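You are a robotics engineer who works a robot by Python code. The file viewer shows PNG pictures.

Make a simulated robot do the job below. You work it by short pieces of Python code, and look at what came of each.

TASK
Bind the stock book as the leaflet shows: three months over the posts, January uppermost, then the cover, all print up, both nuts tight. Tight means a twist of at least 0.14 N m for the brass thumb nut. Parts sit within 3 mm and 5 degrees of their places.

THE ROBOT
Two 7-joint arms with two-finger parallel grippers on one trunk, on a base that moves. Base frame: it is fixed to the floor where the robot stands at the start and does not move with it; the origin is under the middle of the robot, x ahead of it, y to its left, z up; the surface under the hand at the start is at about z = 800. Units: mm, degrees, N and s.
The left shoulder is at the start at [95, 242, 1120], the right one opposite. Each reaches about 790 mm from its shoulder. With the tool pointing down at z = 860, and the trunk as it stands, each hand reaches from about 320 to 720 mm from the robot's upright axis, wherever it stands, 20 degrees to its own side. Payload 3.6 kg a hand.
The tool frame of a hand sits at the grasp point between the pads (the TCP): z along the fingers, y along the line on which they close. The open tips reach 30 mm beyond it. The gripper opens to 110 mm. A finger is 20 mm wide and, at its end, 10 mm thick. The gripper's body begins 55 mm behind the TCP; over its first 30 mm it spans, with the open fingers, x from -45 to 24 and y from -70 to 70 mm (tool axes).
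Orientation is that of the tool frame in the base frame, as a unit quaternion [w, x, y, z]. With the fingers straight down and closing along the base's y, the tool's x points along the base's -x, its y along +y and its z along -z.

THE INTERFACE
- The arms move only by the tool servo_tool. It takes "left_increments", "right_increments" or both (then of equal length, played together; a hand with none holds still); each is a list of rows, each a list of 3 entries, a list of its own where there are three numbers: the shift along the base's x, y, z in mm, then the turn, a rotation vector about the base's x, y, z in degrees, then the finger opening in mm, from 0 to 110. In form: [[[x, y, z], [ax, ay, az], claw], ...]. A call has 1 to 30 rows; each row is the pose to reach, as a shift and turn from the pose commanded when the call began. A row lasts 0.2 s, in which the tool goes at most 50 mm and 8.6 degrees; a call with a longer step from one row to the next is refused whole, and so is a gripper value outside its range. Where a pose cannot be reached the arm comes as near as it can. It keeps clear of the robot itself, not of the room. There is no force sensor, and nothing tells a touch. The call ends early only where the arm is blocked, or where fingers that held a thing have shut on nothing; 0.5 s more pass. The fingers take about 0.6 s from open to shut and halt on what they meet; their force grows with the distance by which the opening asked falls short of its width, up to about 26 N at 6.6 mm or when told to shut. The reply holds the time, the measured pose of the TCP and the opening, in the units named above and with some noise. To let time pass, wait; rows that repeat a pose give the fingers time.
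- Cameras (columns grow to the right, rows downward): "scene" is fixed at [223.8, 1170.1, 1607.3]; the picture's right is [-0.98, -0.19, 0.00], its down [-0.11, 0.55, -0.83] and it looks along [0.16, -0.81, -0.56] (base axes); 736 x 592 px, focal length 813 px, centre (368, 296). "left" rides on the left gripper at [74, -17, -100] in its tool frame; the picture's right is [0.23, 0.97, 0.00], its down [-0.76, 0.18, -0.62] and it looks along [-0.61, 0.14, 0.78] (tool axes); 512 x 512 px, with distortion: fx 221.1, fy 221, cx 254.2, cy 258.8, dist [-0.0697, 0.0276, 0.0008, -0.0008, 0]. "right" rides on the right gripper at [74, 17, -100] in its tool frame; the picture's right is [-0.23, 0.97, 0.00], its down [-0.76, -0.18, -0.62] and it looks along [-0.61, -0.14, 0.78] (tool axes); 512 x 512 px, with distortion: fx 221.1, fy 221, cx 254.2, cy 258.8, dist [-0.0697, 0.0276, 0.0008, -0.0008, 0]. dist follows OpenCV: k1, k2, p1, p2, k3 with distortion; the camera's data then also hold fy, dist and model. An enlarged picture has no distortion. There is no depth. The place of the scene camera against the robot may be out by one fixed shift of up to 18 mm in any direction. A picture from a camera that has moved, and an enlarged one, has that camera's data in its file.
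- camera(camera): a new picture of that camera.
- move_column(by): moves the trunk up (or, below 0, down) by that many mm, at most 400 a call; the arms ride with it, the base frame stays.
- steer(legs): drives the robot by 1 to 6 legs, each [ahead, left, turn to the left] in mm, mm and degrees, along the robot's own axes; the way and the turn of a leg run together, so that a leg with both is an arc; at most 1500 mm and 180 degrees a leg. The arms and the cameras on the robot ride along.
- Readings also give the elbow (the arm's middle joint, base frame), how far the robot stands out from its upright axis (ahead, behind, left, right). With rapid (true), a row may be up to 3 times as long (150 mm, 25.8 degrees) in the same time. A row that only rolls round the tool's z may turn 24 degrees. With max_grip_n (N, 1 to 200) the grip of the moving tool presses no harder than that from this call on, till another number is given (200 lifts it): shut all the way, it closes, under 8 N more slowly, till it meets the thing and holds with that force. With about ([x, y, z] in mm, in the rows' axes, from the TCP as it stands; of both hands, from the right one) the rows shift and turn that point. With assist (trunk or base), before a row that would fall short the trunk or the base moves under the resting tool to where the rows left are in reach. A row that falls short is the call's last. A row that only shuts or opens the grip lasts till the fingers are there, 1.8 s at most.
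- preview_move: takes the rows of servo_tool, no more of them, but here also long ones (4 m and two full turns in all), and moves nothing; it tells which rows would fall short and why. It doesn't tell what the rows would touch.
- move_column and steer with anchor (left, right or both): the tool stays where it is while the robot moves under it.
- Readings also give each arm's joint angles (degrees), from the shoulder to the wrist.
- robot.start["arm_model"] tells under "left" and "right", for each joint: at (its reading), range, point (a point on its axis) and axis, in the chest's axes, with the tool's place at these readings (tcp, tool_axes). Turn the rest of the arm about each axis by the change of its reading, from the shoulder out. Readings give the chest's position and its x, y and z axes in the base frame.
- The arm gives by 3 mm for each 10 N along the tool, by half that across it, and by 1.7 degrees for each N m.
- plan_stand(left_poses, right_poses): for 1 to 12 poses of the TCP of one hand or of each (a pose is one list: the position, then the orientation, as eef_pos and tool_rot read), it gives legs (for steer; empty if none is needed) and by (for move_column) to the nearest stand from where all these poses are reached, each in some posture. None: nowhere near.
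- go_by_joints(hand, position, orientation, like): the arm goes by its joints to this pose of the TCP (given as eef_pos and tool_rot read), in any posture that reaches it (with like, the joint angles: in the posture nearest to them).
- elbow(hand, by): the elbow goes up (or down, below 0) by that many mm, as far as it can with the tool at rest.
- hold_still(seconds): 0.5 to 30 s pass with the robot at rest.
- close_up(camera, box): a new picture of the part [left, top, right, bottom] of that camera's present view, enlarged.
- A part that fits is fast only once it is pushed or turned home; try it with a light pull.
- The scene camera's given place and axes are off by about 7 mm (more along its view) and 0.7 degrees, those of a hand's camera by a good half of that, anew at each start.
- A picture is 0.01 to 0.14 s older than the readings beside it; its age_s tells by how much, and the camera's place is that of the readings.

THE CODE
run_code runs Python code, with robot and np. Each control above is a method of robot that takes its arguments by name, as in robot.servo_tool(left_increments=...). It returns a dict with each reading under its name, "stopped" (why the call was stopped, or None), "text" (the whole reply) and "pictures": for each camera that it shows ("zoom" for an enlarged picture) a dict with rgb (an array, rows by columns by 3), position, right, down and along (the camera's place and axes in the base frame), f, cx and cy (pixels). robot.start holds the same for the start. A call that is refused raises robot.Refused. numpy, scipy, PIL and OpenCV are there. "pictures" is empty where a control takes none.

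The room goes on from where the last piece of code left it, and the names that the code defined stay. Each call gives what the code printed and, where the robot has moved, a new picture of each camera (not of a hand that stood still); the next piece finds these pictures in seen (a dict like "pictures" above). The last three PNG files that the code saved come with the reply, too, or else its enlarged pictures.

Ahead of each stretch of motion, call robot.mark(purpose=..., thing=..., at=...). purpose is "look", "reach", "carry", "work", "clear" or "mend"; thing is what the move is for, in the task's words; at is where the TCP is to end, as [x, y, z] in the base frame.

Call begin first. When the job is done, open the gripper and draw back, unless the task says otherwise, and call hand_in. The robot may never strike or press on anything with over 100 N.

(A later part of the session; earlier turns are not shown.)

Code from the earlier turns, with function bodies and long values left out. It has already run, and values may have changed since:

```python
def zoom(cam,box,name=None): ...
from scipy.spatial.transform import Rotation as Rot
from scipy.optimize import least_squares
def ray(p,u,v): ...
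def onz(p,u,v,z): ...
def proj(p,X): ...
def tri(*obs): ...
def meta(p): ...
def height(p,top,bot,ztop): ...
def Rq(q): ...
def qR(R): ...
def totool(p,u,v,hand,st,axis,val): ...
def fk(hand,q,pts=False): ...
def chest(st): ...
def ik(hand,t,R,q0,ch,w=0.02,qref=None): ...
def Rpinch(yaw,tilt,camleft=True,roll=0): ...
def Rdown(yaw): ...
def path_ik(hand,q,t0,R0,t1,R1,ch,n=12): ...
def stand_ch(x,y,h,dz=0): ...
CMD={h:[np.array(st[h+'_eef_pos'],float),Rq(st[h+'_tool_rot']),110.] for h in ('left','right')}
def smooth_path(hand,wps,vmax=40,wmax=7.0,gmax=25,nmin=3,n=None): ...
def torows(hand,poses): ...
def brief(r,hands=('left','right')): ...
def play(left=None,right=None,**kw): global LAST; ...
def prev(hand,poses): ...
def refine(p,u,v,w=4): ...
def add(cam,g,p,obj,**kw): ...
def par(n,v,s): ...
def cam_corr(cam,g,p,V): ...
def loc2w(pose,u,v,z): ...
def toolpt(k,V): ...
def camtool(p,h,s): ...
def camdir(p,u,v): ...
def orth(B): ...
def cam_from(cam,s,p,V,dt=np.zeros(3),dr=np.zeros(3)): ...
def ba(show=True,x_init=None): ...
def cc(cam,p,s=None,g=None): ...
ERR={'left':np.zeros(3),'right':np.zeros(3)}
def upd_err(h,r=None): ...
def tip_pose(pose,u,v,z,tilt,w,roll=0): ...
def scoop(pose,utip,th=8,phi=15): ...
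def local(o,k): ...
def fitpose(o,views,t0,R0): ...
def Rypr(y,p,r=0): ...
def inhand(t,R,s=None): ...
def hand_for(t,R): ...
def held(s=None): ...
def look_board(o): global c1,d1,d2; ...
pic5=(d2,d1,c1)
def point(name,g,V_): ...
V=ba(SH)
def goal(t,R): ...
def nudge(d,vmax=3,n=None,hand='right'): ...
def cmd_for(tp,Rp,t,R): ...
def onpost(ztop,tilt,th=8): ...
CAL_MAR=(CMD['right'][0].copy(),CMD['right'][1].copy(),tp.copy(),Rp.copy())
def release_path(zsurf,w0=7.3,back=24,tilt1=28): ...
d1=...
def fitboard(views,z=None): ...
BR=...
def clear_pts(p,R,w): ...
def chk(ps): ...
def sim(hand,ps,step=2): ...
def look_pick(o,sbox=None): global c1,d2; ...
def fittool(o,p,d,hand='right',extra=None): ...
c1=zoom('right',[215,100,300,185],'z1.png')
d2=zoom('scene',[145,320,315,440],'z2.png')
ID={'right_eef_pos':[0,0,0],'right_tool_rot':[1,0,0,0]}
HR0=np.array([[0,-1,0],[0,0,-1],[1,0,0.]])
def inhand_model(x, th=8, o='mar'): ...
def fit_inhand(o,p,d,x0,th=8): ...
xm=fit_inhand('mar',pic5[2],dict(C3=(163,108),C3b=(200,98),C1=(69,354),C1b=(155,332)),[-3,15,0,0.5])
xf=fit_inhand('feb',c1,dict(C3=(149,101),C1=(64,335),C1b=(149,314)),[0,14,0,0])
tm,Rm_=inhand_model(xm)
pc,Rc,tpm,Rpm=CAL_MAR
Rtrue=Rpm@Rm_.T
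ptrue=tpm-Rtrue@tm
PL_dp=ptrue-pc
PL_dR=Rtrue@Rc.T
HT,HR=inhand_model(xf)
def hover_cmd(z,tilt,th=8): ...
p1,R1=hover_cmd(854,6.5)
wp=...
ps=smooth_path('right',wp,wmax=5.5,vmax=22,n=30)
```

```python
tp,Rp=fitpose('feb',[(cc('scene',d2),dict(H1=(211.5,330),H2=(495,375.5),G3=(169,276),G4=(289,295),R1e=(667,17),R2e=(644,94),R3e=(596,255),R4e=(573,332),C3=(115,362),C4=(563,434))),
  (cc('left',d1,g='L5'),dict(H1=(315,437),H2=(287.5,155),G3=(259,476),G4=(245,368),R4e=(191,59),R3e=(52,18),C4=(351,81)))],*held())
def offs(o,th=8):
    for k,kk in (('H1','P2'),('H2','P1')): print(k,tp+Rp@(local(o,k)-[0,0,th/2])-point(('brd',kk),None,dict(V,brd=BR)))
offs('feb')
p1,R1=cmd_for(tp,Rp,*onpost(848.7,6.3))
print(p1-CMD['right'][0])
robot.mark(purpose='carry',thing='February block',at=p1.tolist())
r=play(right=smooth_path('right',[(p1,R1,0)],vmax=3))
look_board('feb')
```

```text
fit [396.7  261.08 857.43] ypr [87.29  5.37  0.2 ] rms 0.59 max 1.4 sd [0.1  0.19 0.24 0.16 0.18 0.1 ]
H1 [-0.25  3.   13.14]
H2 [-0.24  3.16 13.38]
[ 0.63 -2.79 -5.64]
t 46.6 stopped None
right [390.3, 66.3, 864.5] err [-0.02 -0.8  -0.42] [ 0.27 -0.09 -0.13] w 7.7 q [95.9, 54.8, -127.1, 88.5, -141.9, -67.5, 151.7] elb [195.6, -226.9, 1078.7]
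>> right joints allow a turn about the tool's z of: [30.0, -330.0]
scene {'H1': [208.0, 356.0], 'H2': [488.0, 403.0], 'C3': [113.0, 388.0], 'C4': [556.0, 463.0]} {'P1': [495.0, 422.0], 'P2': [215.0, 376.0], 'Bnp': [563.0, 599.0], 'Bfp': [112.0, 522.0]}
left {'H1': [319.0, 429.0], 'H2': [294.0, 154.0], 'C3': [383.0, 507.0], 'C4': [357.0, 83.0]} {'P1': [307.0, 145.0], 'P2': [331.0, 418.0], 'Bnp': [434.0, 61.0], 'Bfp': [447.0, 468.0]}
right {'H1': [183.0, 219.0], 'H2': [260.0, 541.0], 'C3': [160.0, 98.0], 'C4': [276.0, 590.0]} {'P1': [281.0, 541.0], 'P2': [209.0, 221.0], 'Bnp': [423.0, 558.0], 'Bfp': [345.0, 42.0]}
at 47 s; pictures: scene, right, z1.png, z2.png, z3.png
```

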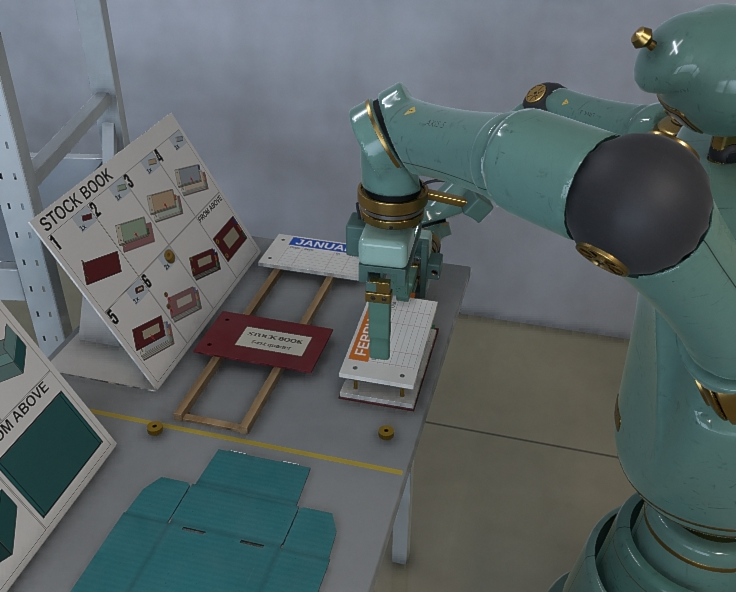

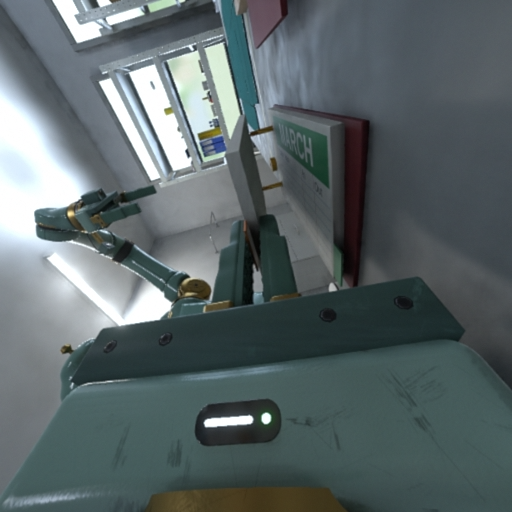

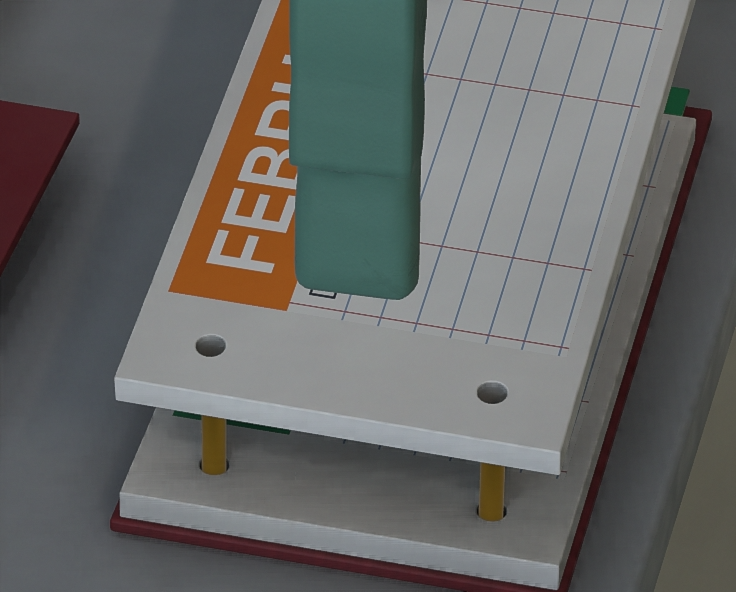

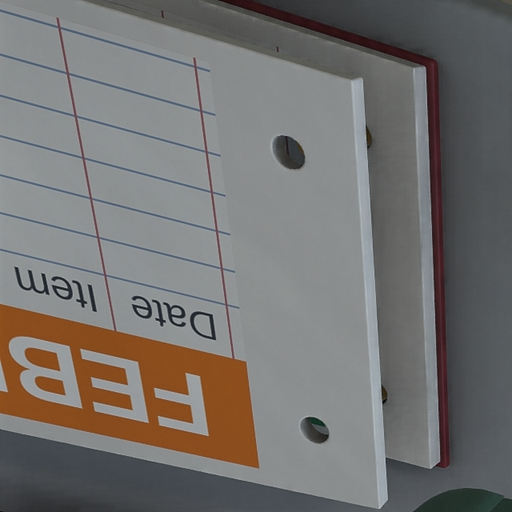

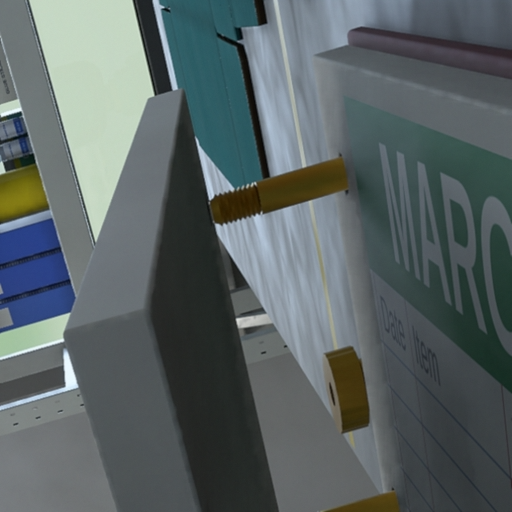

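```python
tp,Rp=fitpose('feb',[(cc('scene',d2),dict(H1=(210,345.5),H2=(492,392.5),G3=(168,291),G4=(286,311),R1e=(662,30),R2e=(639,107),R3e=(592,270),R4e=(569,349),C3=(114,377),C4=(560,451))),
  (cc('left',d1,g='L5'),dict(H1=(315,429.5),H2=(289,152),G3=(259,468),G4=(246,362),R4e=(194,58),R3e=(57,18),C4=(352,79)))],tp,Rp)
offs('feb')
t1,Ra=onpost(846,6.5)
if np.linalg.norm((t1-tp)[:2])<1.5:
    CAL_FEB=(CMD['right'][0].copy(),CMD['right'][1].copy(),tp.copy(),Rp.copy())
    wp=[cmd_for(tp,Rp,t1,Ra)+(0,),cmd_for(tp,Rp,*onpost(838,7))+(0,),cmd_for(tp,Rp,*onpost(825.5,9.3))+(0,)]
    print([w[0] for w in wp],wp[-1][0]+wp[-1][1]@np.array([0,56,-55]))
    robot.mark(purpose='carry',thing='February block',at=wp[-1][0].tolist())
    r=play(right=smooth_path('right',wp,vmax=3,wmax=1))
    look_board('feb')
```

```text
fit [397.86 257.14 849.09] ypr [87.42  6.17 -0.3 ] rms 0.59 max 1.2 sd [0.1  0.2  0.25 0.16 0.19 0.1 ]
H1 [ 0.95 -0.89  5.11]
H2 [ 0.95 -0.95  4.75]
[array([389.32,  68.14, 862.89]), array([389.33,  68.33, 856.55]), array([389.38,  69.38, 851.63])] [386.72   5.57 806.  ]
t 48.3 stopped None
right [388.3, 68.9, 852.5] err [-1.08 -0.48  0.87] [ 0.63 -0.24 -0.17] w 7.7 q [96.2, 54.1, -128.4, 88.8, -143.6, -64.6, 150.8] elb [197.4, -223.4, 1082.2]
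>> right joints allow a turn about the tool's z of: [30.0, -330.0]
scene {'H1': [214.0, 428.0], 'H2': [492.0, 475.0], 'C3': [120.0, 462.0], 'C4': [559.0, 537.0]} {'P1': [495.0, 422.0], 'P2': [215.0, 376.0], 'Bnp': [563.0, 599.0], 'Bfp': [112.0, 522.0]}
left {'H1': [357.0, 404.0], 'H2': [339.0, 139.0], 'C3': [417.0, 478.0], 'C4': [400.0, 71.0]} {'P1': [307.0, 145.0], 'P2': [332.0, 418.0], 'Bnp': [435.0, 61.0], 'Bfp': [447.0, 467.0]}
right {'H1': [183.0, 219.0], 'H2': [260.0, 541.0], 'C3': [160.0, 98.0], 'C4': [276.0, 590.0]} {'P1': [196.0, 561.0], 'P2': [108.0, 243.0], 'Bnp': [341.0, 574.0], 'Bfp': [239.0, 63.0]}
at 48 s; pictures: scene, right, z1.png, z2.png, z3.png
```

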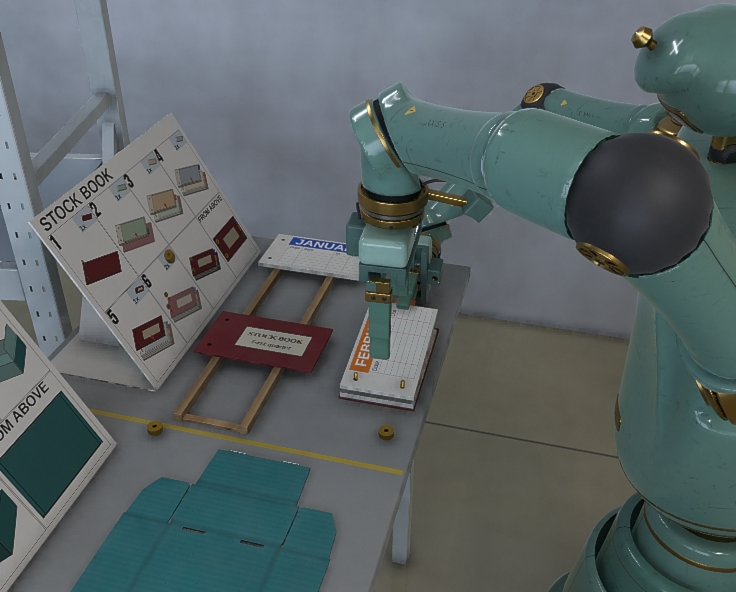

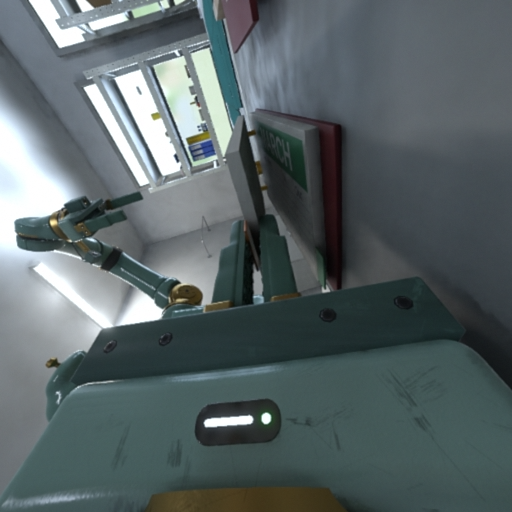

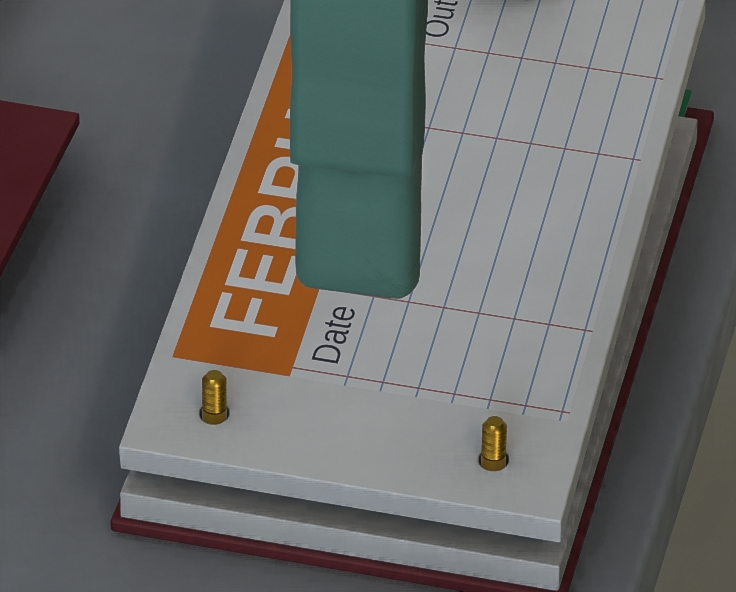

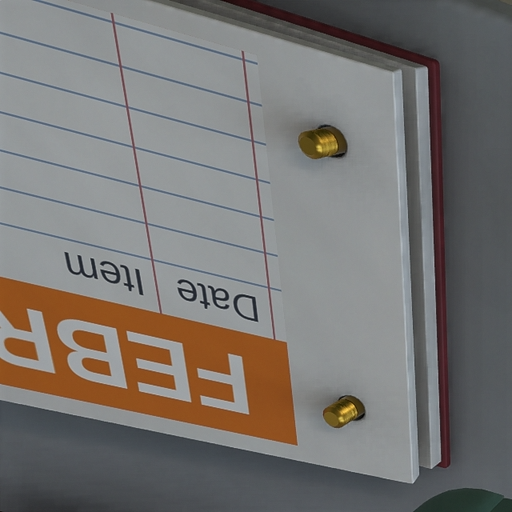

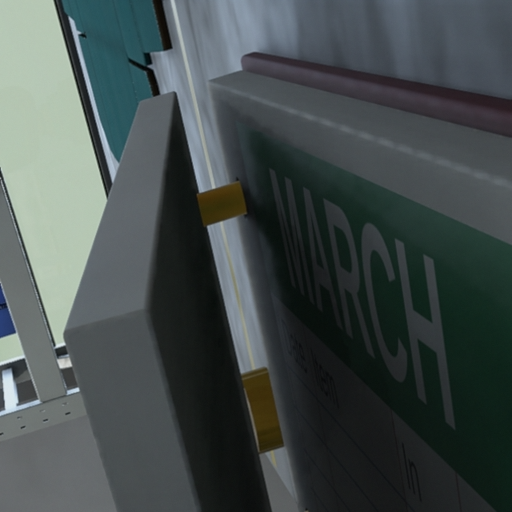

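```python
def release_path(zsurf,w0=7.5,back=28,tilt1=24):
    p0,R0,_=CMD['right'];tip0=p0+R0@np.array([0,w0/2,30.])
    yaw=np.degrees(np.arctan2(R0[1,2],R0[0,2]));t0=-np.degrees(np.arcsin(R0[2,2]))
    a=np.array([np.cos(np.radians(yaw)),np.sin(np.radians(yaw)),0])
    z1=zsurf+1.0+10*np.cos(np.radians(tilt1))
    keys=[(14,0,0.06,0),(26,0.04,0.18,0.6),(42,0.15,0.33,1.5),(60,0.33,0.48,2.4),(80,0.55,0.6,3.2),(97,0.77,0.7,4),(110,0.93,0.8,4.8),(110,1,0.94,6)]
    n=int(round((back-6)/4.5))
    keys+=[(110,1,1,6+(back-6)*(i+1)/n) for i in range(n)]
    out=[]
    for w,st_,sz,b in keys:
        R=Rpinch(yaw,t0+(tilt1-t0)*st_,False);tip=tip0-a*b;tip[2]=tip0[2]+(z1-tip0[2])*sz
        out.append((tip-R@np.array([0,w/2,30.]),R,w))
    return out
ps=release_path(811.2,back=36)
if prev('right',ps):
    robot.mark(purpose='clear',thing='February block',at=ps[-1][0].tolist())
    r=play(right=ps)
    d2=zoom('scene',[320,310,443,409],'z1.png')
    d1=zoom('left',[65,95,155,185],'z2.png')
ERR['right']=np.array([0,-1.0,0.3])
wp=[([398,50,897],Rpinch(72,8,False),110),([425,-20,897],Rpinch(35,2,False),110),([447,-78,887],Rpinch(2,7,False),110),tip_pose(V['jan'],-184,0,813,9,110)]
ps=smooth_path('right',wp,wmax=6,vmax=26)
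chk(ps);prev('right',ps);sim('right',ps,3)
```

```text
15 every row is in reach
t 51.5 stopped None
right [387.5, 56.6, 885.7] err [-1.41 -0.65  1.92] [0.17 0.01 0.24] w 110.1 q [117.9, 54.8, -143.6, 98.5, -154.9, -52.7, 158.6] elb [195.4, -230.2, 1149.6]
>> right joints allow a turn about the tool's z of: [10.0, -330.0]
[202. 201. 198. 195. 192. 189. 188. 193. 203. 215. 228. 242. 254. 268. 283. 298. 310. 315. 314. 312. 310. 309.]
[809. 810. 813. 816. 820. 823. 825. 825. 825. 826. 826. 827. 827. 826. 824. 822. 820. 817. 814. 806. 801. 799.]
22 every row is in reach
0 [ 118.   55. -143.   99. -155.  -52.  158.] 0.0 [ 192. -229. 1148.] [ 381. -117.  960.]
3 [ 114.   59. -139.  101. -150.  -49.  153.] 0.0 [ 176. -242. 1132.] [ 365. -123.  949.]
6 [ 102.   66. -129.  105. -135.  -44.  136.] 0.0 [ 146. -260. 1101.] [ 332. -128.  922.]
9 [  91.   73. -119.  111. -113.  -35.  109.] 0.0 [ 109. -275. 1084.] [ 294. -132.  912.]
12 [  84.   76. -113.  115.  -79.  -40.   80.] 0.0 [  92. -280. 1076.] [ 268. -127.  904.]
15 [  83.   76. -113.  119.  -45.  -51.   57.] 0.0 [  89. -281. 1076.] [ 254. -110.  910.]
18 [  81.   72. -111.  121.  -22.  -67.   50.] 0.0 [ 108. -273. 1067.] [260. -82. 910.]
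21 [  80.   69. -109.  119.  -15.  -73.   50.] 0.0 [ 122. -265. 1058.] [268. -70. 901.]
at 52 s; pictures: scene, right, z1.png, z2.png
```

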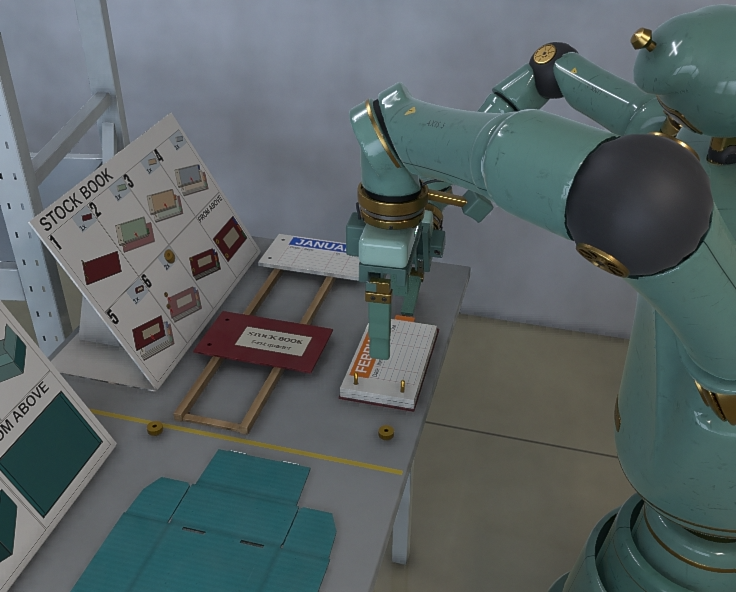

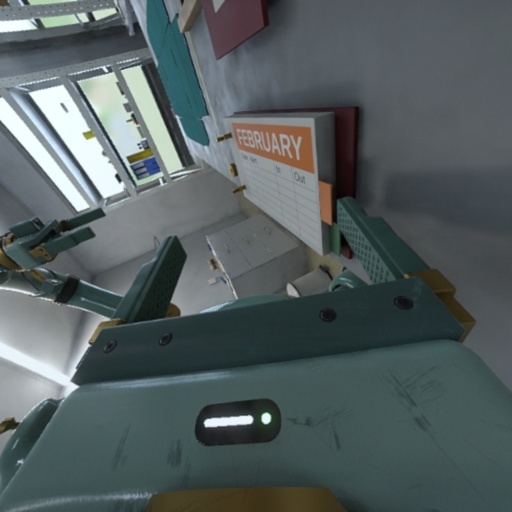

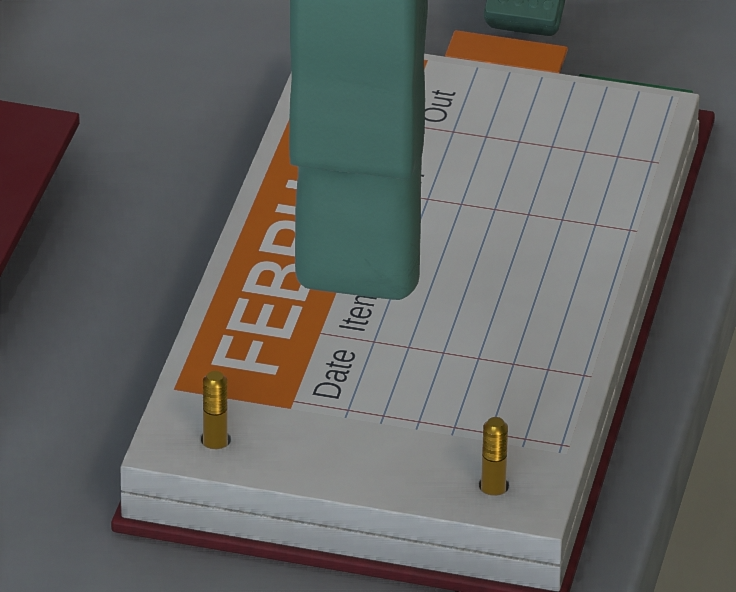

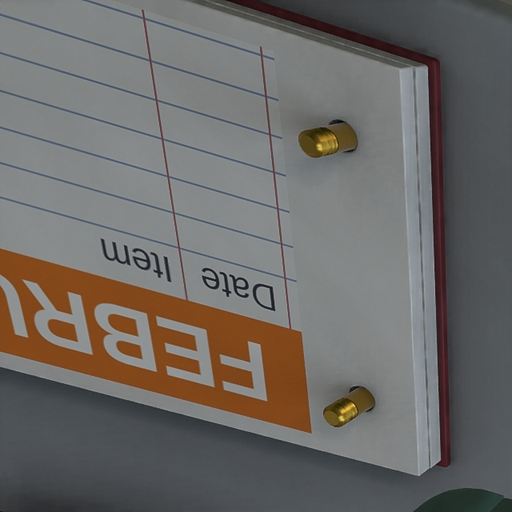

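```python
BR=fitboard([(cc('scene',d2),dict(P1=(496,421.5),P2=(215.5,375.5))),(cc('left',d1,g='L5'),dict(P1=(309,142.5),P2=(332.5,415.5)))])
wp=[([398,42,897],Rpinch(72,8,False),110),([425,-25,897],Rpinch(35,2,False),110),([447,-78,887],Rpinch(2,7,False),110),tip_pose(V['jan'],-184,0,813.5,9,110)]
ps=smooth_path('right',wp,wmax=6,vmax=26)
if prev('right',ps):
    robot.mark(purpose='reach',thing='January block',at=wp[-1][0].tolist())
    r=play(right=ps)
    look_pick('jan')
```

```text
board [396.53 257.87  87.27] res [ 0.4  1.5  0.7  1.4 -1.1  0.7 -1.1  1.1]
22 every row is in reach
t 56.3 stopped None
right [454.5, -82.7, 873.7] err [-0.31 -1.11  1.48] [-0.19  0.13  0.4 ] w 110.1 q [76.3, 69.9, -105.5, 118.8, -16.2, -71.4, 47.8] elb [116.3, -267.5, 1055.2]
>> right joints allow a turn about the tool's z of: [280.0, -240.0]
{'C1': [233.0, 69.0], 'C1b': [269.0, 59.0], 'G1': [228.0, 93.0], 'G2': [237.0, 225.0], 'G3': [97.0, 51.0], 'C2': [255.0, 449.0], 'R1e': [217.0, 383.0], 'H1': [97.0, 85.0], 'H2': [124.0, 228.0]}
at 56 s; pictures: scene, right, z1.png
```

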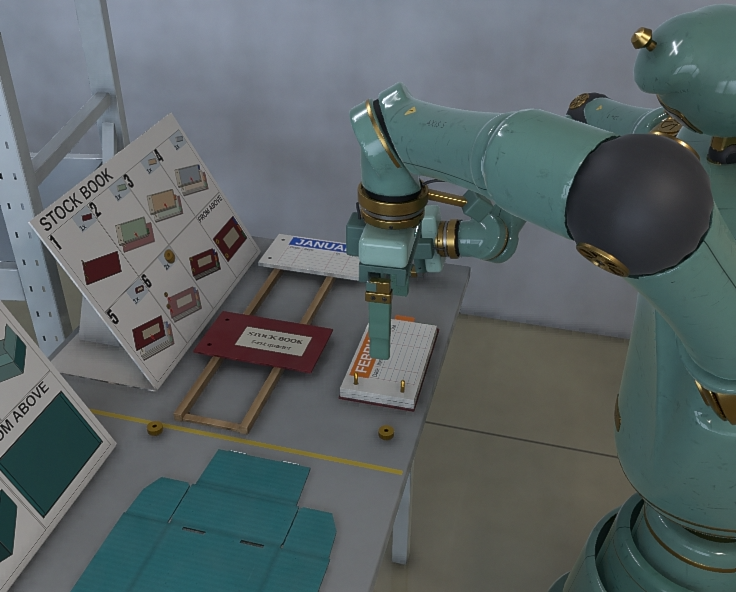

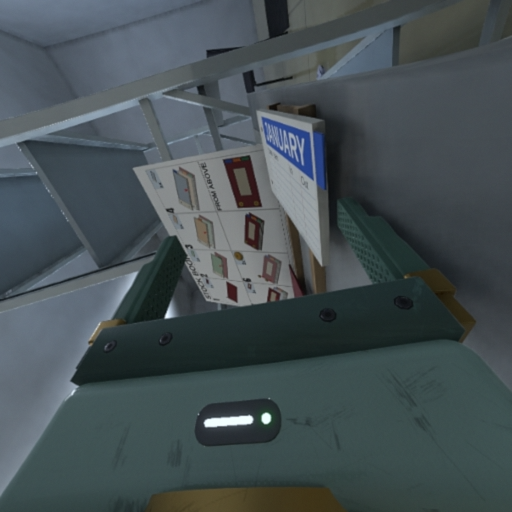

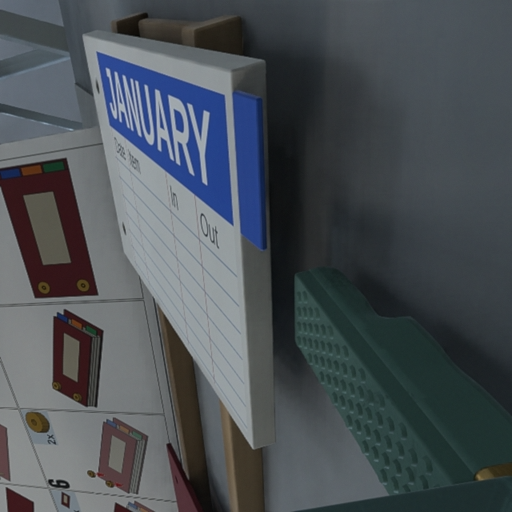

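```python
ERR['right']=fittool('jan',c1,dict(G1=(225,95),G2=(233,226),G3=(97,52),H1=(97.5,86),H2=(124,229),C1=(231,70),C1b=(265,61),C2=(253,448),R1e=(213,384)))
VOFF=0
wp=[tip_pose(V['jan'],-176,0,811.8,9,110),tip_pose(V['jan'],-157.5,0,811.0,9,110)]
robot.mark(purpose='reach',thing='January block',at=wp[-1][0].tolist())
r=play(right=smooth_path('right',wp,vmax=8))
look_pick('jan')
```

```text
offset [-0.6   0.01 -0.86 -0.21 -0.18 -0.09] rms 0.55 tip [474.94 -84.29 813.85] tip err [-0.85 -1.39  0.65]
t 57.6 stopped None
right [481.4, -83.9, 869.5] err [-0.71 -1.07  0.14] [-0.19  0.13  0.4 ] w 110.1 q [77.1, 66.8, -104.2, 113.1, -15.9, -67.7, 47.2] elb [131.0, -258.8, 1052.4]
>> right joints allow a turn about the tool's z of: [280.0, -240.0]
{'C1': [268.0, 87.0], 'C1b': [312.0, 74.0], 'G1': [261.0, 115.0], 'G2': [265.0, 266.0], 'G3': [99.0, 56.0], 'C2': [279.0, 509.0], 'R1e': [233.0, 427.0], 'H1': [99.0, 93.0], 'H2': [128.0, 246.0]}
at 58 s; pictures: scene, right, z1.png
```

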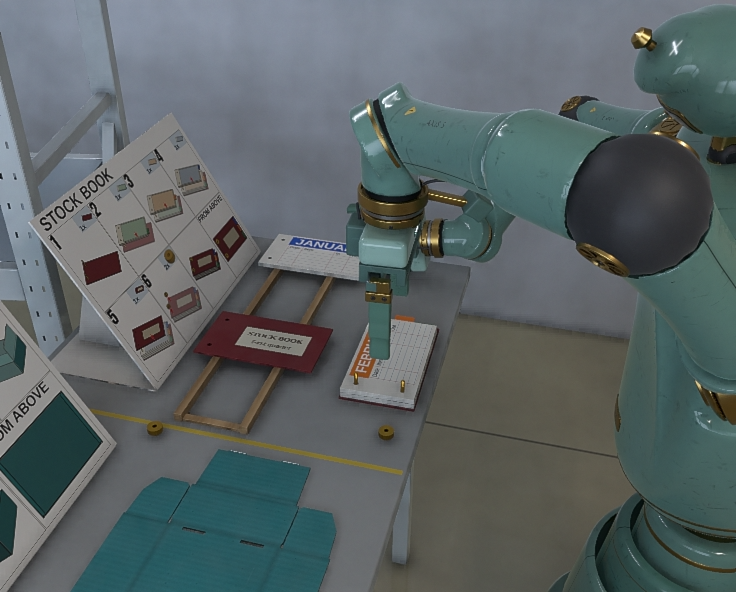

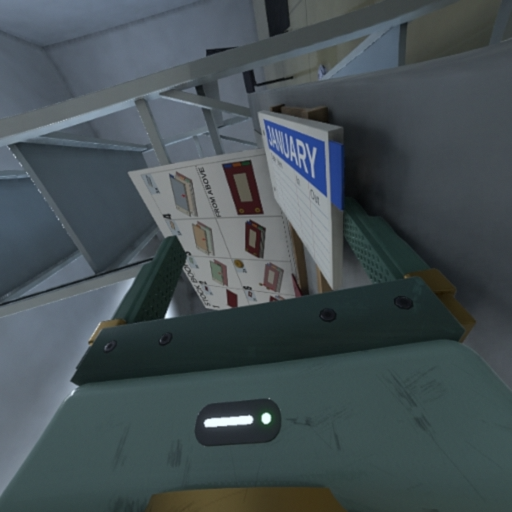

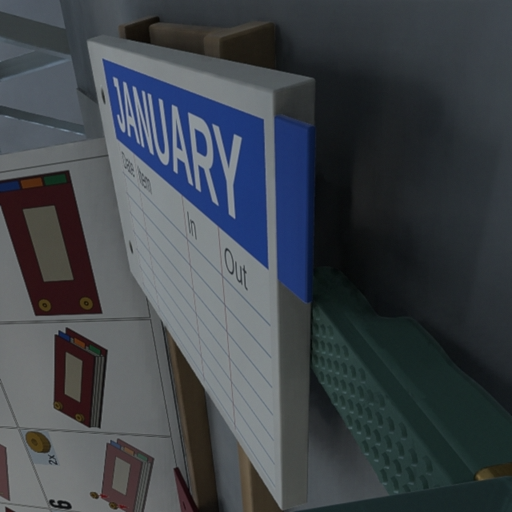

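```python
ps=scoop(V['jan'],-157.5)
robot.mark(purpose='reach',thing='January block',at=ps[-1][0].tolist())
r=play(right=ps)
c1=zoom('right',[215,100,300,185],'z1.png')
```

```text
t 60.3 stopped None
right [479.2, -84.1, 861.7] err [-0.81 -1.4   0.18] [-0.27  0.02  0.17] w 7.2 q [78.9, 67.4, -104.3, 114.4, -8.4, -64.6, 41.1] elb [130.9, -261.5, 1055.9]
>> right joints allow a turn about the tool's z of: [280.0, -230.0]
at 60 s; pictures: scene, right, z1.png
```

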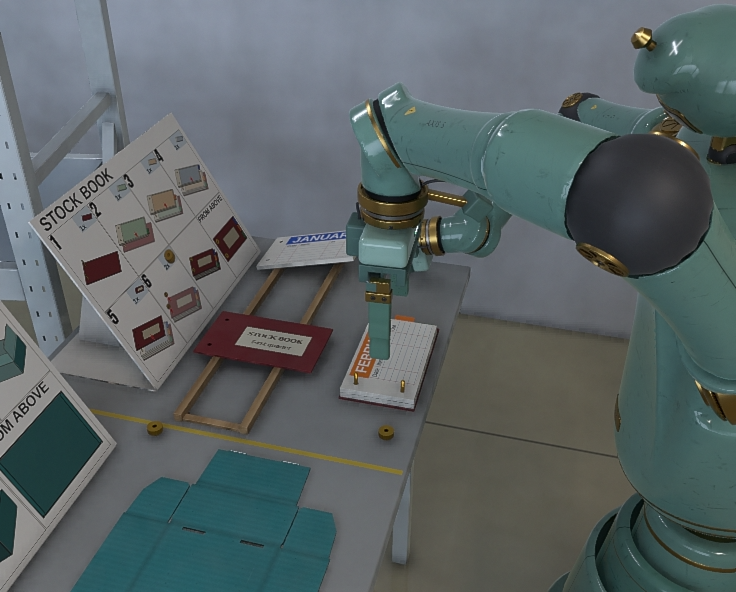

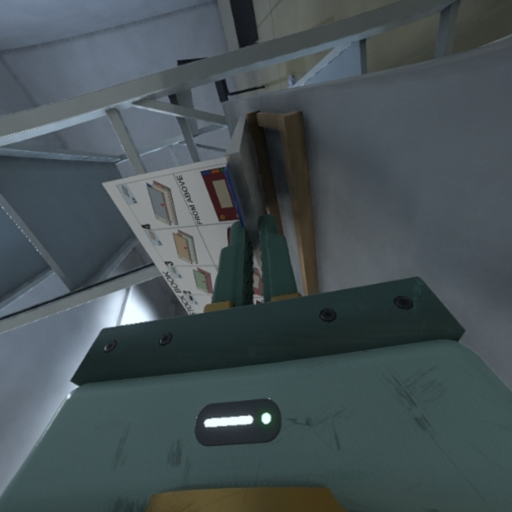

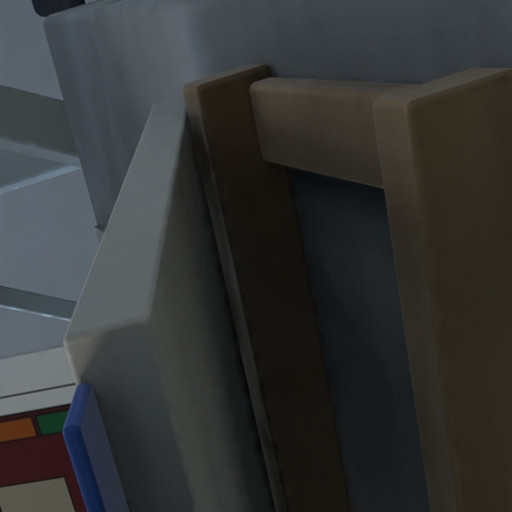

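```python
xj=fit_inhand('jan',c1,dict(C3=(153,104),C1=(64,341),C1b=(151,319)),[0,16,0,0])
xf2=xf.copy();xf2[3]=-0.25
tm,Rm_=inhand_model(xf2);pc,Rc,tpm,Rpm=CAL_FEB
Rtrue=Rpm@Rm_.T;ptrue=tpm-Rtrue@tm
print(ptrue-pc,np.degrees(Rot.from_matrix(Rtrue@Rc.T).as_rotvec()))
PL_dp=(PL_dp+ptrue-pc)/2;PL_dR=Rot.from_matrix([PL_dR,Rtrue@Rc.T]).mean().as_matrix()
xj[3]=0.45
HT,HR=inhand_model(xj);print(HT)
p1,R1=hover_cmd(854,6)
wp=[([474,-80,886],Rpinch(-2,6,False),0),([435,-25,897],Rpinch(40,2,False),0),(p1,R1,0)]
ps=smooth_path('right',wp,wmax=5,vmax=20)
print(np.round([min((p+R@(HT+HR@local('mar',k)))[2] for k in ('C3b','C4b')) for p,R,g in ps]))
print(np.round([max((p+R@(HT+HR@local('mar',k)))[0] for k in ('C3b','C4b')) for p,R,g in ps]))
if prev('right',ps) and len(ps)<=30:
    robot.mark(purpose='carry',thing='January block',at=p1.tolist())
    r=play(right=ps)
    look_board('jan')
```

```text
in hand [-0.96 16.95 -0.43 -0.05] [ 0.   0.3 -0.2  0.3 -0.4 -0.4 -0.6  0.5 -1.1 -0. ]
[-0.33 -0.45  0.87] [ 0.41 -0.2   0.08]
[  0.3   -2.69 191.36]
[805. 812. 825. 842. 859. 862. 866. 870. 873. 876. 878. 881. 883. 884. 882. 880. 876. 873. 868. 864. 859. 854. 850. 847. 845. 843. 843.]
[682. 682. 682. 682. 681. 678. 677. 675. 671. 665. 658. 649. 639. 627. 614. 599. 583. 566. 548. 529. 510. 493. 479. 468. 459. 455. 453.]
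27 every row is in reach
t 66.0 stopped None
right [389.5, 69.0, 870.2] err [ 0.37 -0.07  1.27] [ 0.19  0.1  -0.11] w 7.2 q [96.1, 55.2, -127.0, 89.6, -141.0, -67.3, 151.4] elb [191.9, -228.8, 1082.5]
>> right joints allow a turn about the tool's z of: [30.0, -340.0]
scene {'H1': [208.0, 334.0], 'H2': [490.0, 380.0], 'C3': [112.0, 366.0], 'C4': [558.0, 439.0]} {'P1': [496.0, 423.0], 'P2': [216.0, 377.0], 'Bnp': [564.0, 600.0], 'Bfp': [113.0, 523.0]}
left {'H1': [315.0, 439.0], 'H2': [289.0, 160.0], 'C3': [380.0, 518.0], 'C4': [353.0, 87.0]} {'P1': [308.0, 144.0], 'P2': [332.0, 418.0], 'Bnp': [436.0, 61.0], 'Bfp': [447.0, 467.0]}
right {'H1': [183.0, 222.0], 'H2': [260.0, 543.0], 'C3': [161.0, 102.0], 'C4': [276.0, 592.0]} {'P1': [321.0, 536.0], 'P2': [252.0, 212.0], 'Bnp': [464.0, 552.0], 'Bfp': [391.0, 29.0]}
at 66 s; pictures: scene, right, z1.png, z2.png, z3.png
```

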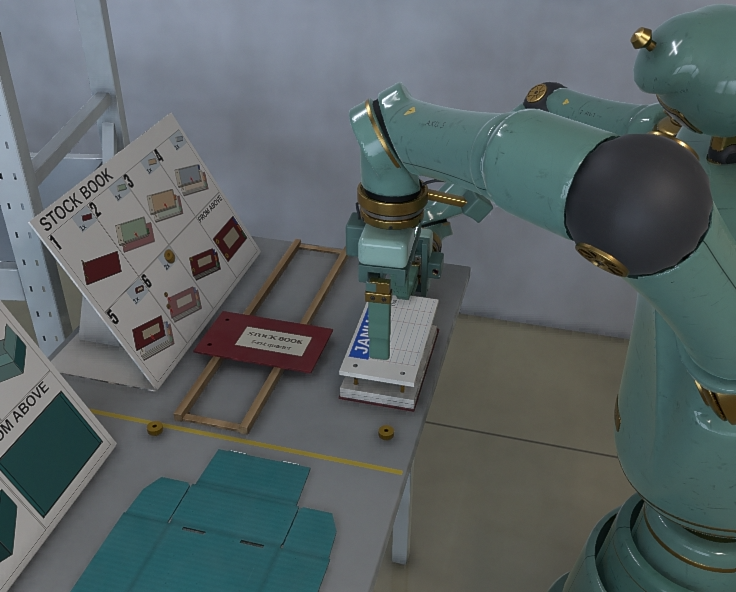

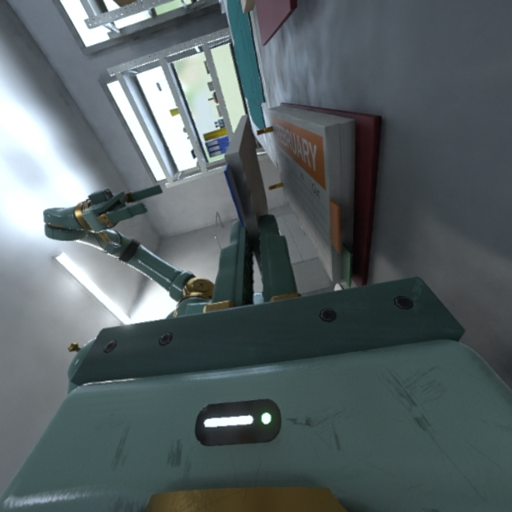

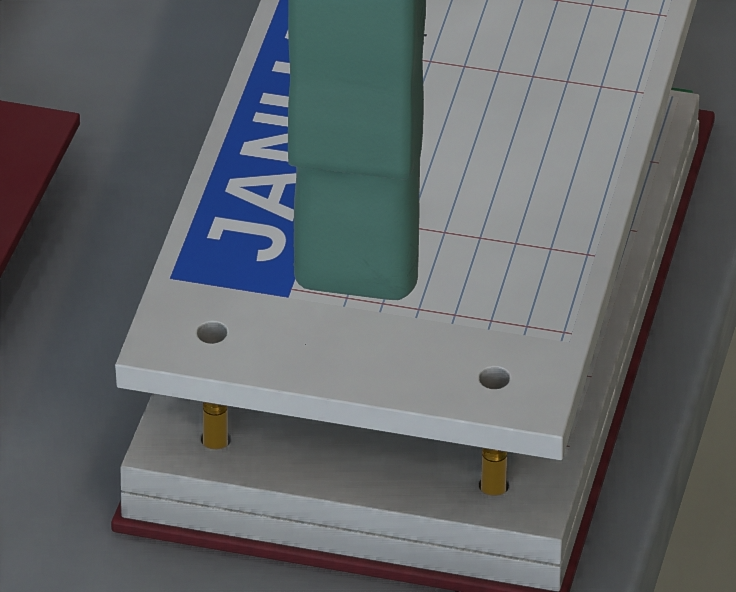

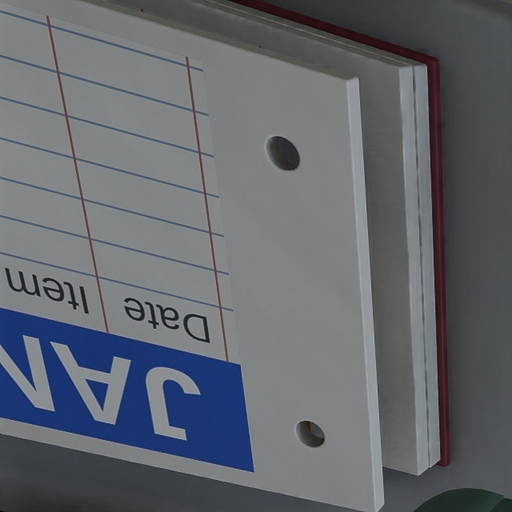

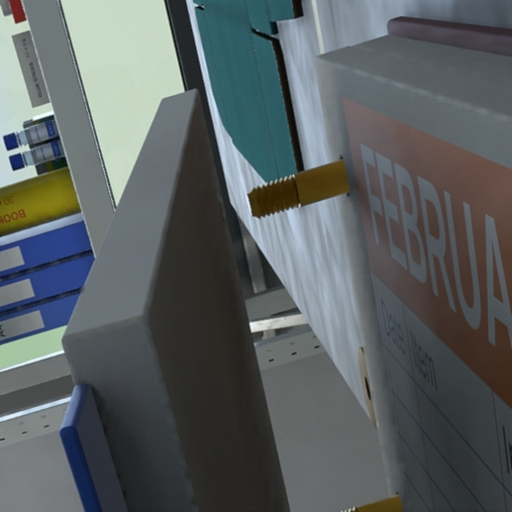

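```python
tp,Rp=fitpose('jan',[(cc('scene',d2),dict(H1=(212,332),H2=(494,378),G3=(170,279),G4=(289,298),R1e=(667,16),R2e=(644,93),R3e=(595,256),R4e=(572,334),C3=(116,364),C4=(562,436))),
  (cc('left',d1,g='L5'),dict(H1=(309.5,433.5),H2=(282,153),G3=(254,472),G4=(240,364),R4e=(186,57),R3e=(47,16),C4=(346,79)))],*held())
offs('jan')
p1,R1=cmd_for(tp,Rp,*onpost(848.7,6.0))
print(p1-CMD['right'][0])
robot.mark(purpose='carry',thing='January block',at=p1.tolist())
r=play(right=smooth_path('right',[(p1,R1,0)],vmax=3))
look_board('jan')
```

```text
fit [397.2  258.27 854.35] ypr [87.18  6.02  0.34] rms 0.53 max 1.0 sd [0.1  0.19 0.25 0.16 0.18 0.1 ]
H1 [ 0.61 -0.1   9.98]
H2 [ 0.62  0.06 10.4 ]
[-0.31 -0.   -5.74]
t 67.0 stopped None
right [388.9, 67.6, 862.4] err [ 0.08 -1.47 -0.79] [ 0.34 -0.03  0.11] w 7.2 q [94.9, 54.6, -126.7, 88.3, -140.6, -68.5, 150.8] elb [195.0, -225.2, 1079.1]
>> right joints allow a turn about the tool's z of: [30.0, -330.0]
scene {'H1': [216.0, 355.0], 'H2': [497.0, 401.0], 'C3': [120.0, 386.0], 'C4': [565.0, 461.0]} {'P1': [496.0, 423.0], 'P2': [216.0, 377.0], 'Bnp': [564.0, 600.0], 'Bfp': [113.0, 523.0]}
left {'H1': [321.0, 425.0], 'H2': [296.0, 147.0], 'C3': [385.0, 504.0], 'C4': [359.0, 74.0]} {'P1': [308.0, 143.0], 'P2': [331.0, 417.0], 'Bnp': [435.0, 60.0], 'Bfp': [447.0, 467.0]}
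right {'H1': [183.0, 222.0], 'H2': [260.0, 543.0], 'C3': [161.0, 102.0], 'C4': [276.0, 592.0]} {'P1': [288.0, 536.0], 'P2': [217.0, 213.0], 'Bnp': [433.0, 553.0], 'Bfp': [357.0, 31.0]}
at 67 s; pictures: scene, right, z1.png, z2.png, z3.png
```

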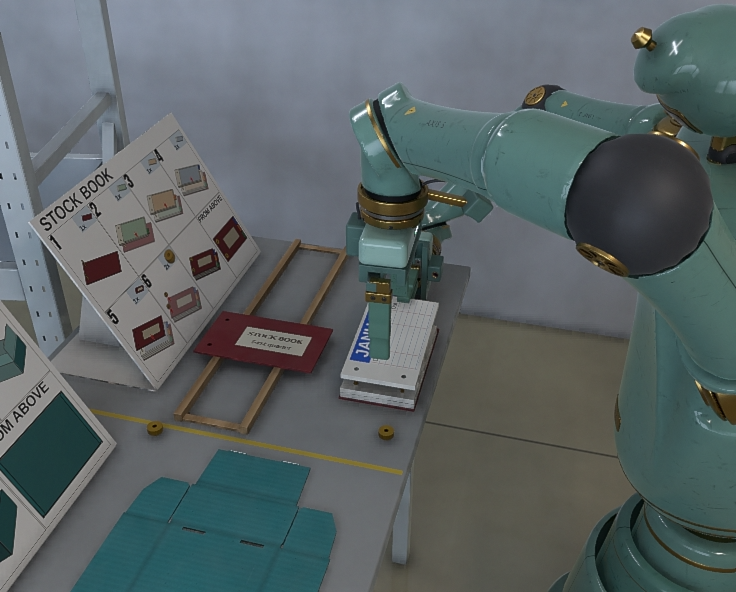

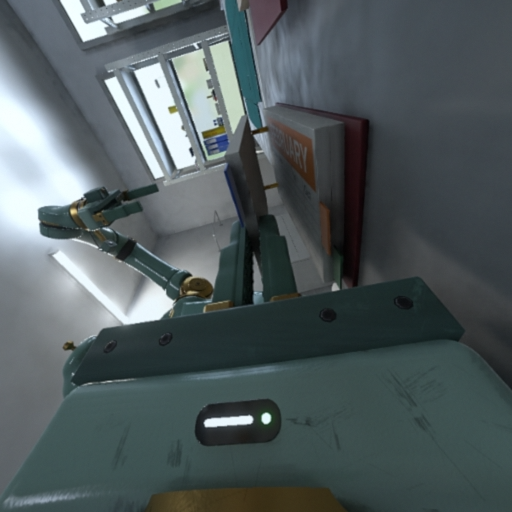

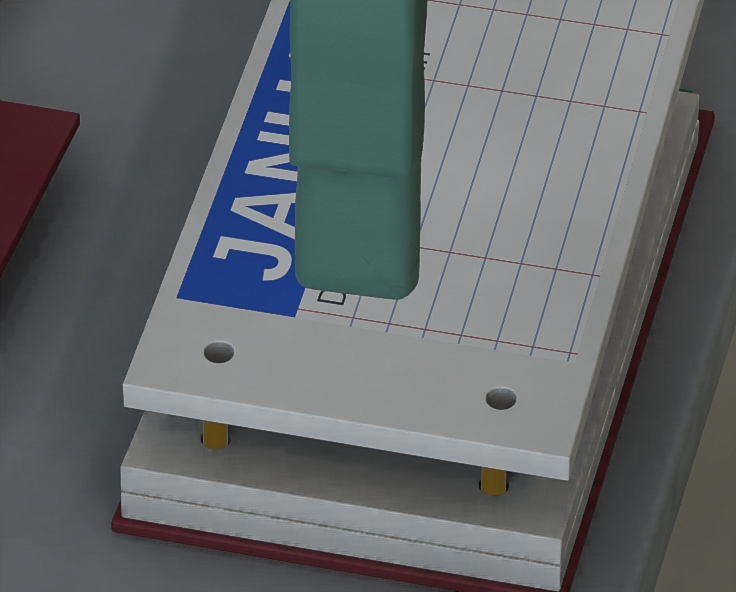

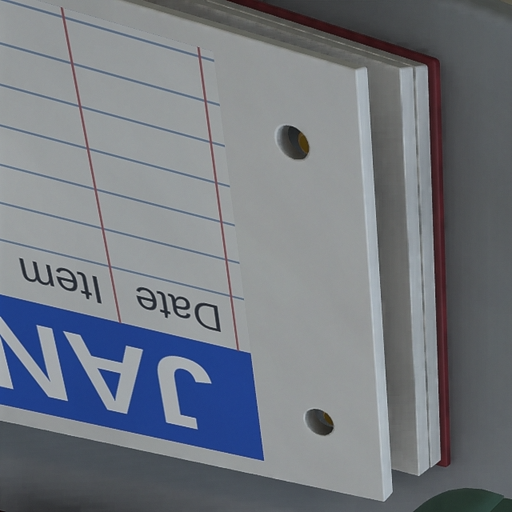

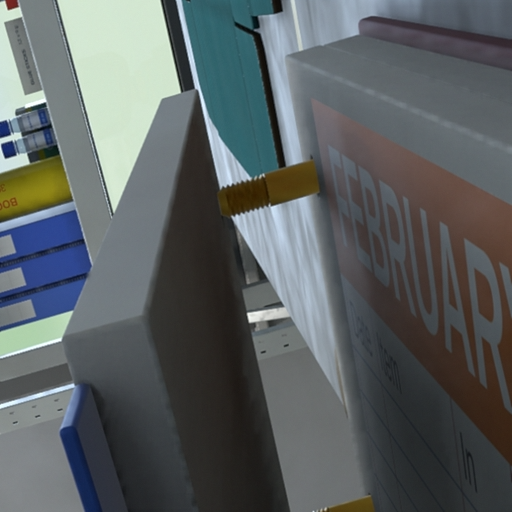

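```python
tp,Rp=fitpose('jan',[(cc('scene',d2),dict(H1=(218.5,352),H2=(501,398),G3=(176,298),G4=(295,317),R1e=(670,36),R2e=(648,113),R3e=(601,276),R4e=(578,355),C3=(123,384),C4=(569,457))),
  (cc('left',d1,g='L5'),dict(H1=(318.5,422),H2=(292.5,142),G3=(264,460),G4=(250,353),R4e=(198,47),R3e=(62,8),C4=(355,69),C3=(383,500)))],tp,Rp)
offs('jan')
t1,Ra=onpost(846,6.2)
if np.linalg.norm((t1-tp)[:2])<1.5:
    CAL_JAN=(CMD['right'][0].copy(),CMD['right'][1].copy(),tp.copy(),Rp.copy())
    wp=[cmd_for(tp,Rp,t1,Ra)+(0,),cmd_for(tp,Rp,*onpost(838,6.8))+(0,),cmd_for(tp,Rp,*onpost(830,8.2))+(0,)]
    print([w[0] for w in wp],wp[-1][0]+wp[-1][1]@np.array([0,56,-55]))
    robot.mark(purpose='carry',thing='January block',at=wp[-1][0].tolist())
    r=play(right=smooth_path('right',wp,vmax=3,wmax=1))
    look_board('jan')
```

```text
fit [395.5  258.23 848.45] ypr [87.44  5.97 -0.09] rms 0.58 max 1.4 sd [0.1  0.19 0.24 0.16 0.19 0.1 ]
H1 [-1.04  0.05  4.34]
H2 [-1.05 -0.16  4.23]
[array([389.33,  69.22, 861.46]), array([389.34,  69.44, 855.44]), array([389.37,  70.02, 852.04])] [386.75   7.88 804.15]
t 68.5 stopped None
right [387.2, 68.1, 852.0] err [-2.17 -1.92 -0.04] [ 0.21 -0.11  0.04] w 7.2 q [95.2, 54.2, -127.7, 88.3, -142.1, -66.1, 150.0] elb [198.1, -222.4, 1079.6]
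>> right joints allow a turn about the tool's z of: [30.0, -330.0]
scene {'H1': [220.0, 412.0], 'H2': [499.0, 460.0], 'C3': [125.0, 445.0], 'C4': [566.0, 521.0]} {'P1': [496.0, 423.0], 'P2': [216.0, 377.0], 'Bnp': [564.0, 600.0], 'Bfp': [113.0, 523.0]}
left {'H1': [347.0, 403.0], 'H2': [328.0, 134.0], 'C3': [408.0, 480.0], 'C4': [389.0, 65.0]} {'P1': [307.0, 143.0], 'P2': [330.0, 417.0], 'Bnp': [434.0, 60.0], 'Bfp': [446.0, 466.0]}
right {'H1': [183.0, 222.0], 'H2': [260.0, 543.0], 'C3': [161.0, 102.0], 'C4': [276.0, 592.0]} {'P1': [214.0, 553.0], 'P2': [131.0, 233.0], 'Bnp': [361.0, 568.0], 'Bfp': [265.0, 53.0]}
at 68 s; pictures: scene, right, z1.png, z2.png, z3.png
```

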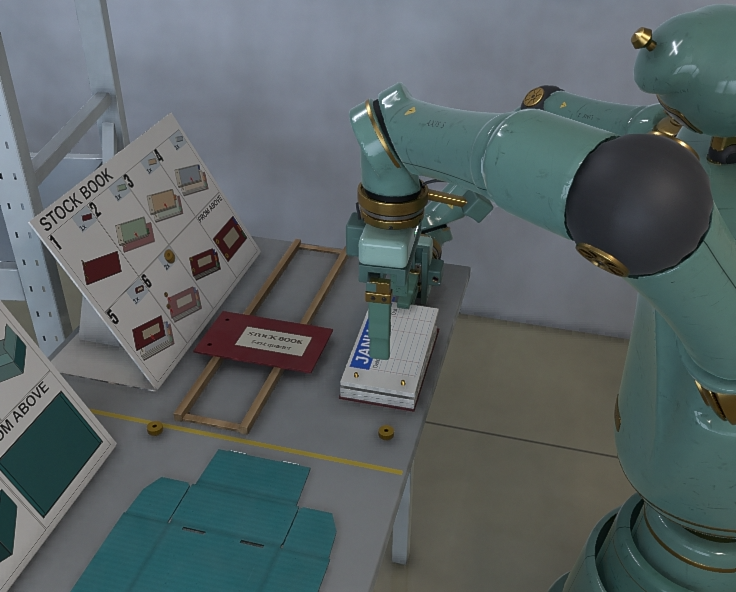

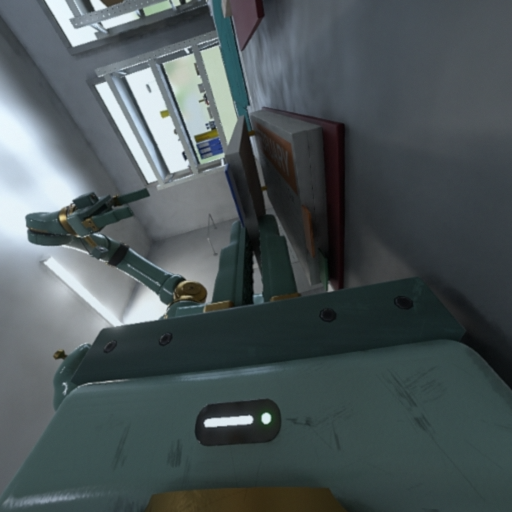

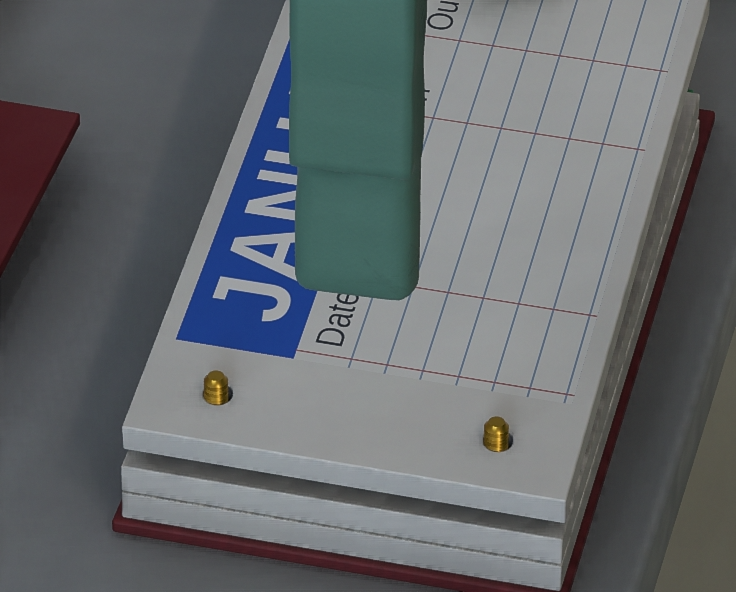

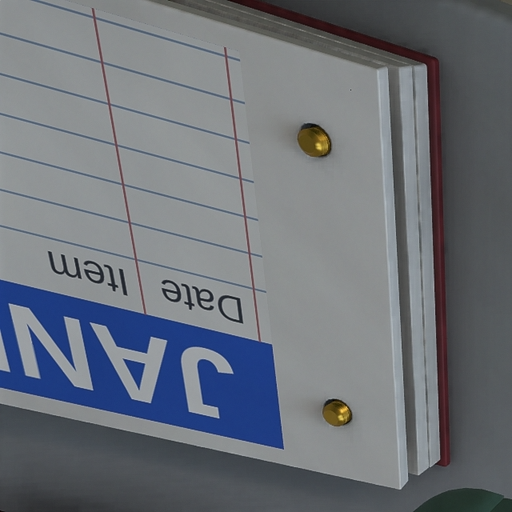

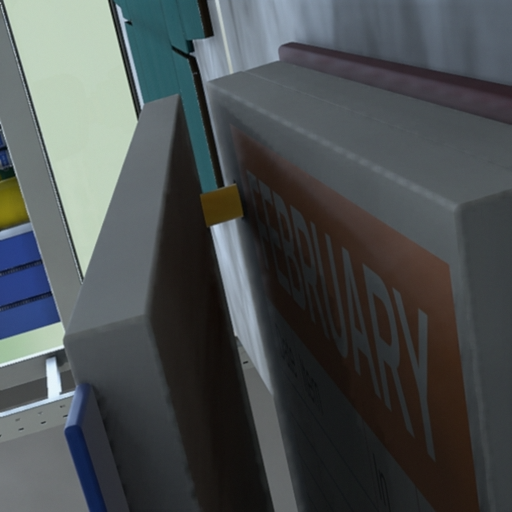

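```python
ps=release_path(819.3,back=26)
if prev('right',ps):
    robot.mark(purpose='clear',thing='January block',at=ps[-1][0].tolist())
    r=play(right=ps)
    d2=zoom('scene',[320,310,443,409],'z1.png')
    d1=zoom('left',[65,95,155,185],'z2.png')
    d3=zoom('scene',[188,285,340,400],'z3.png')
```

```text
12 every row is in reach
t 71.2 stopped None
right [386.7, 66.8, 893.2] err [-2.59 -1.38  1.32] [ 0.17 -0.29 -0.04] w 110.0 q [119.5, 54.4, -144.0, 101.0, -154.8, -49.5, 158.0] elb [192.2, -226.7, 1155.7]
>> right joints allow a turn about the tool's z of: [10.0, -330.0]
at 71 s; pictures: scene, right, z1.png, z2.png, z3.png
```

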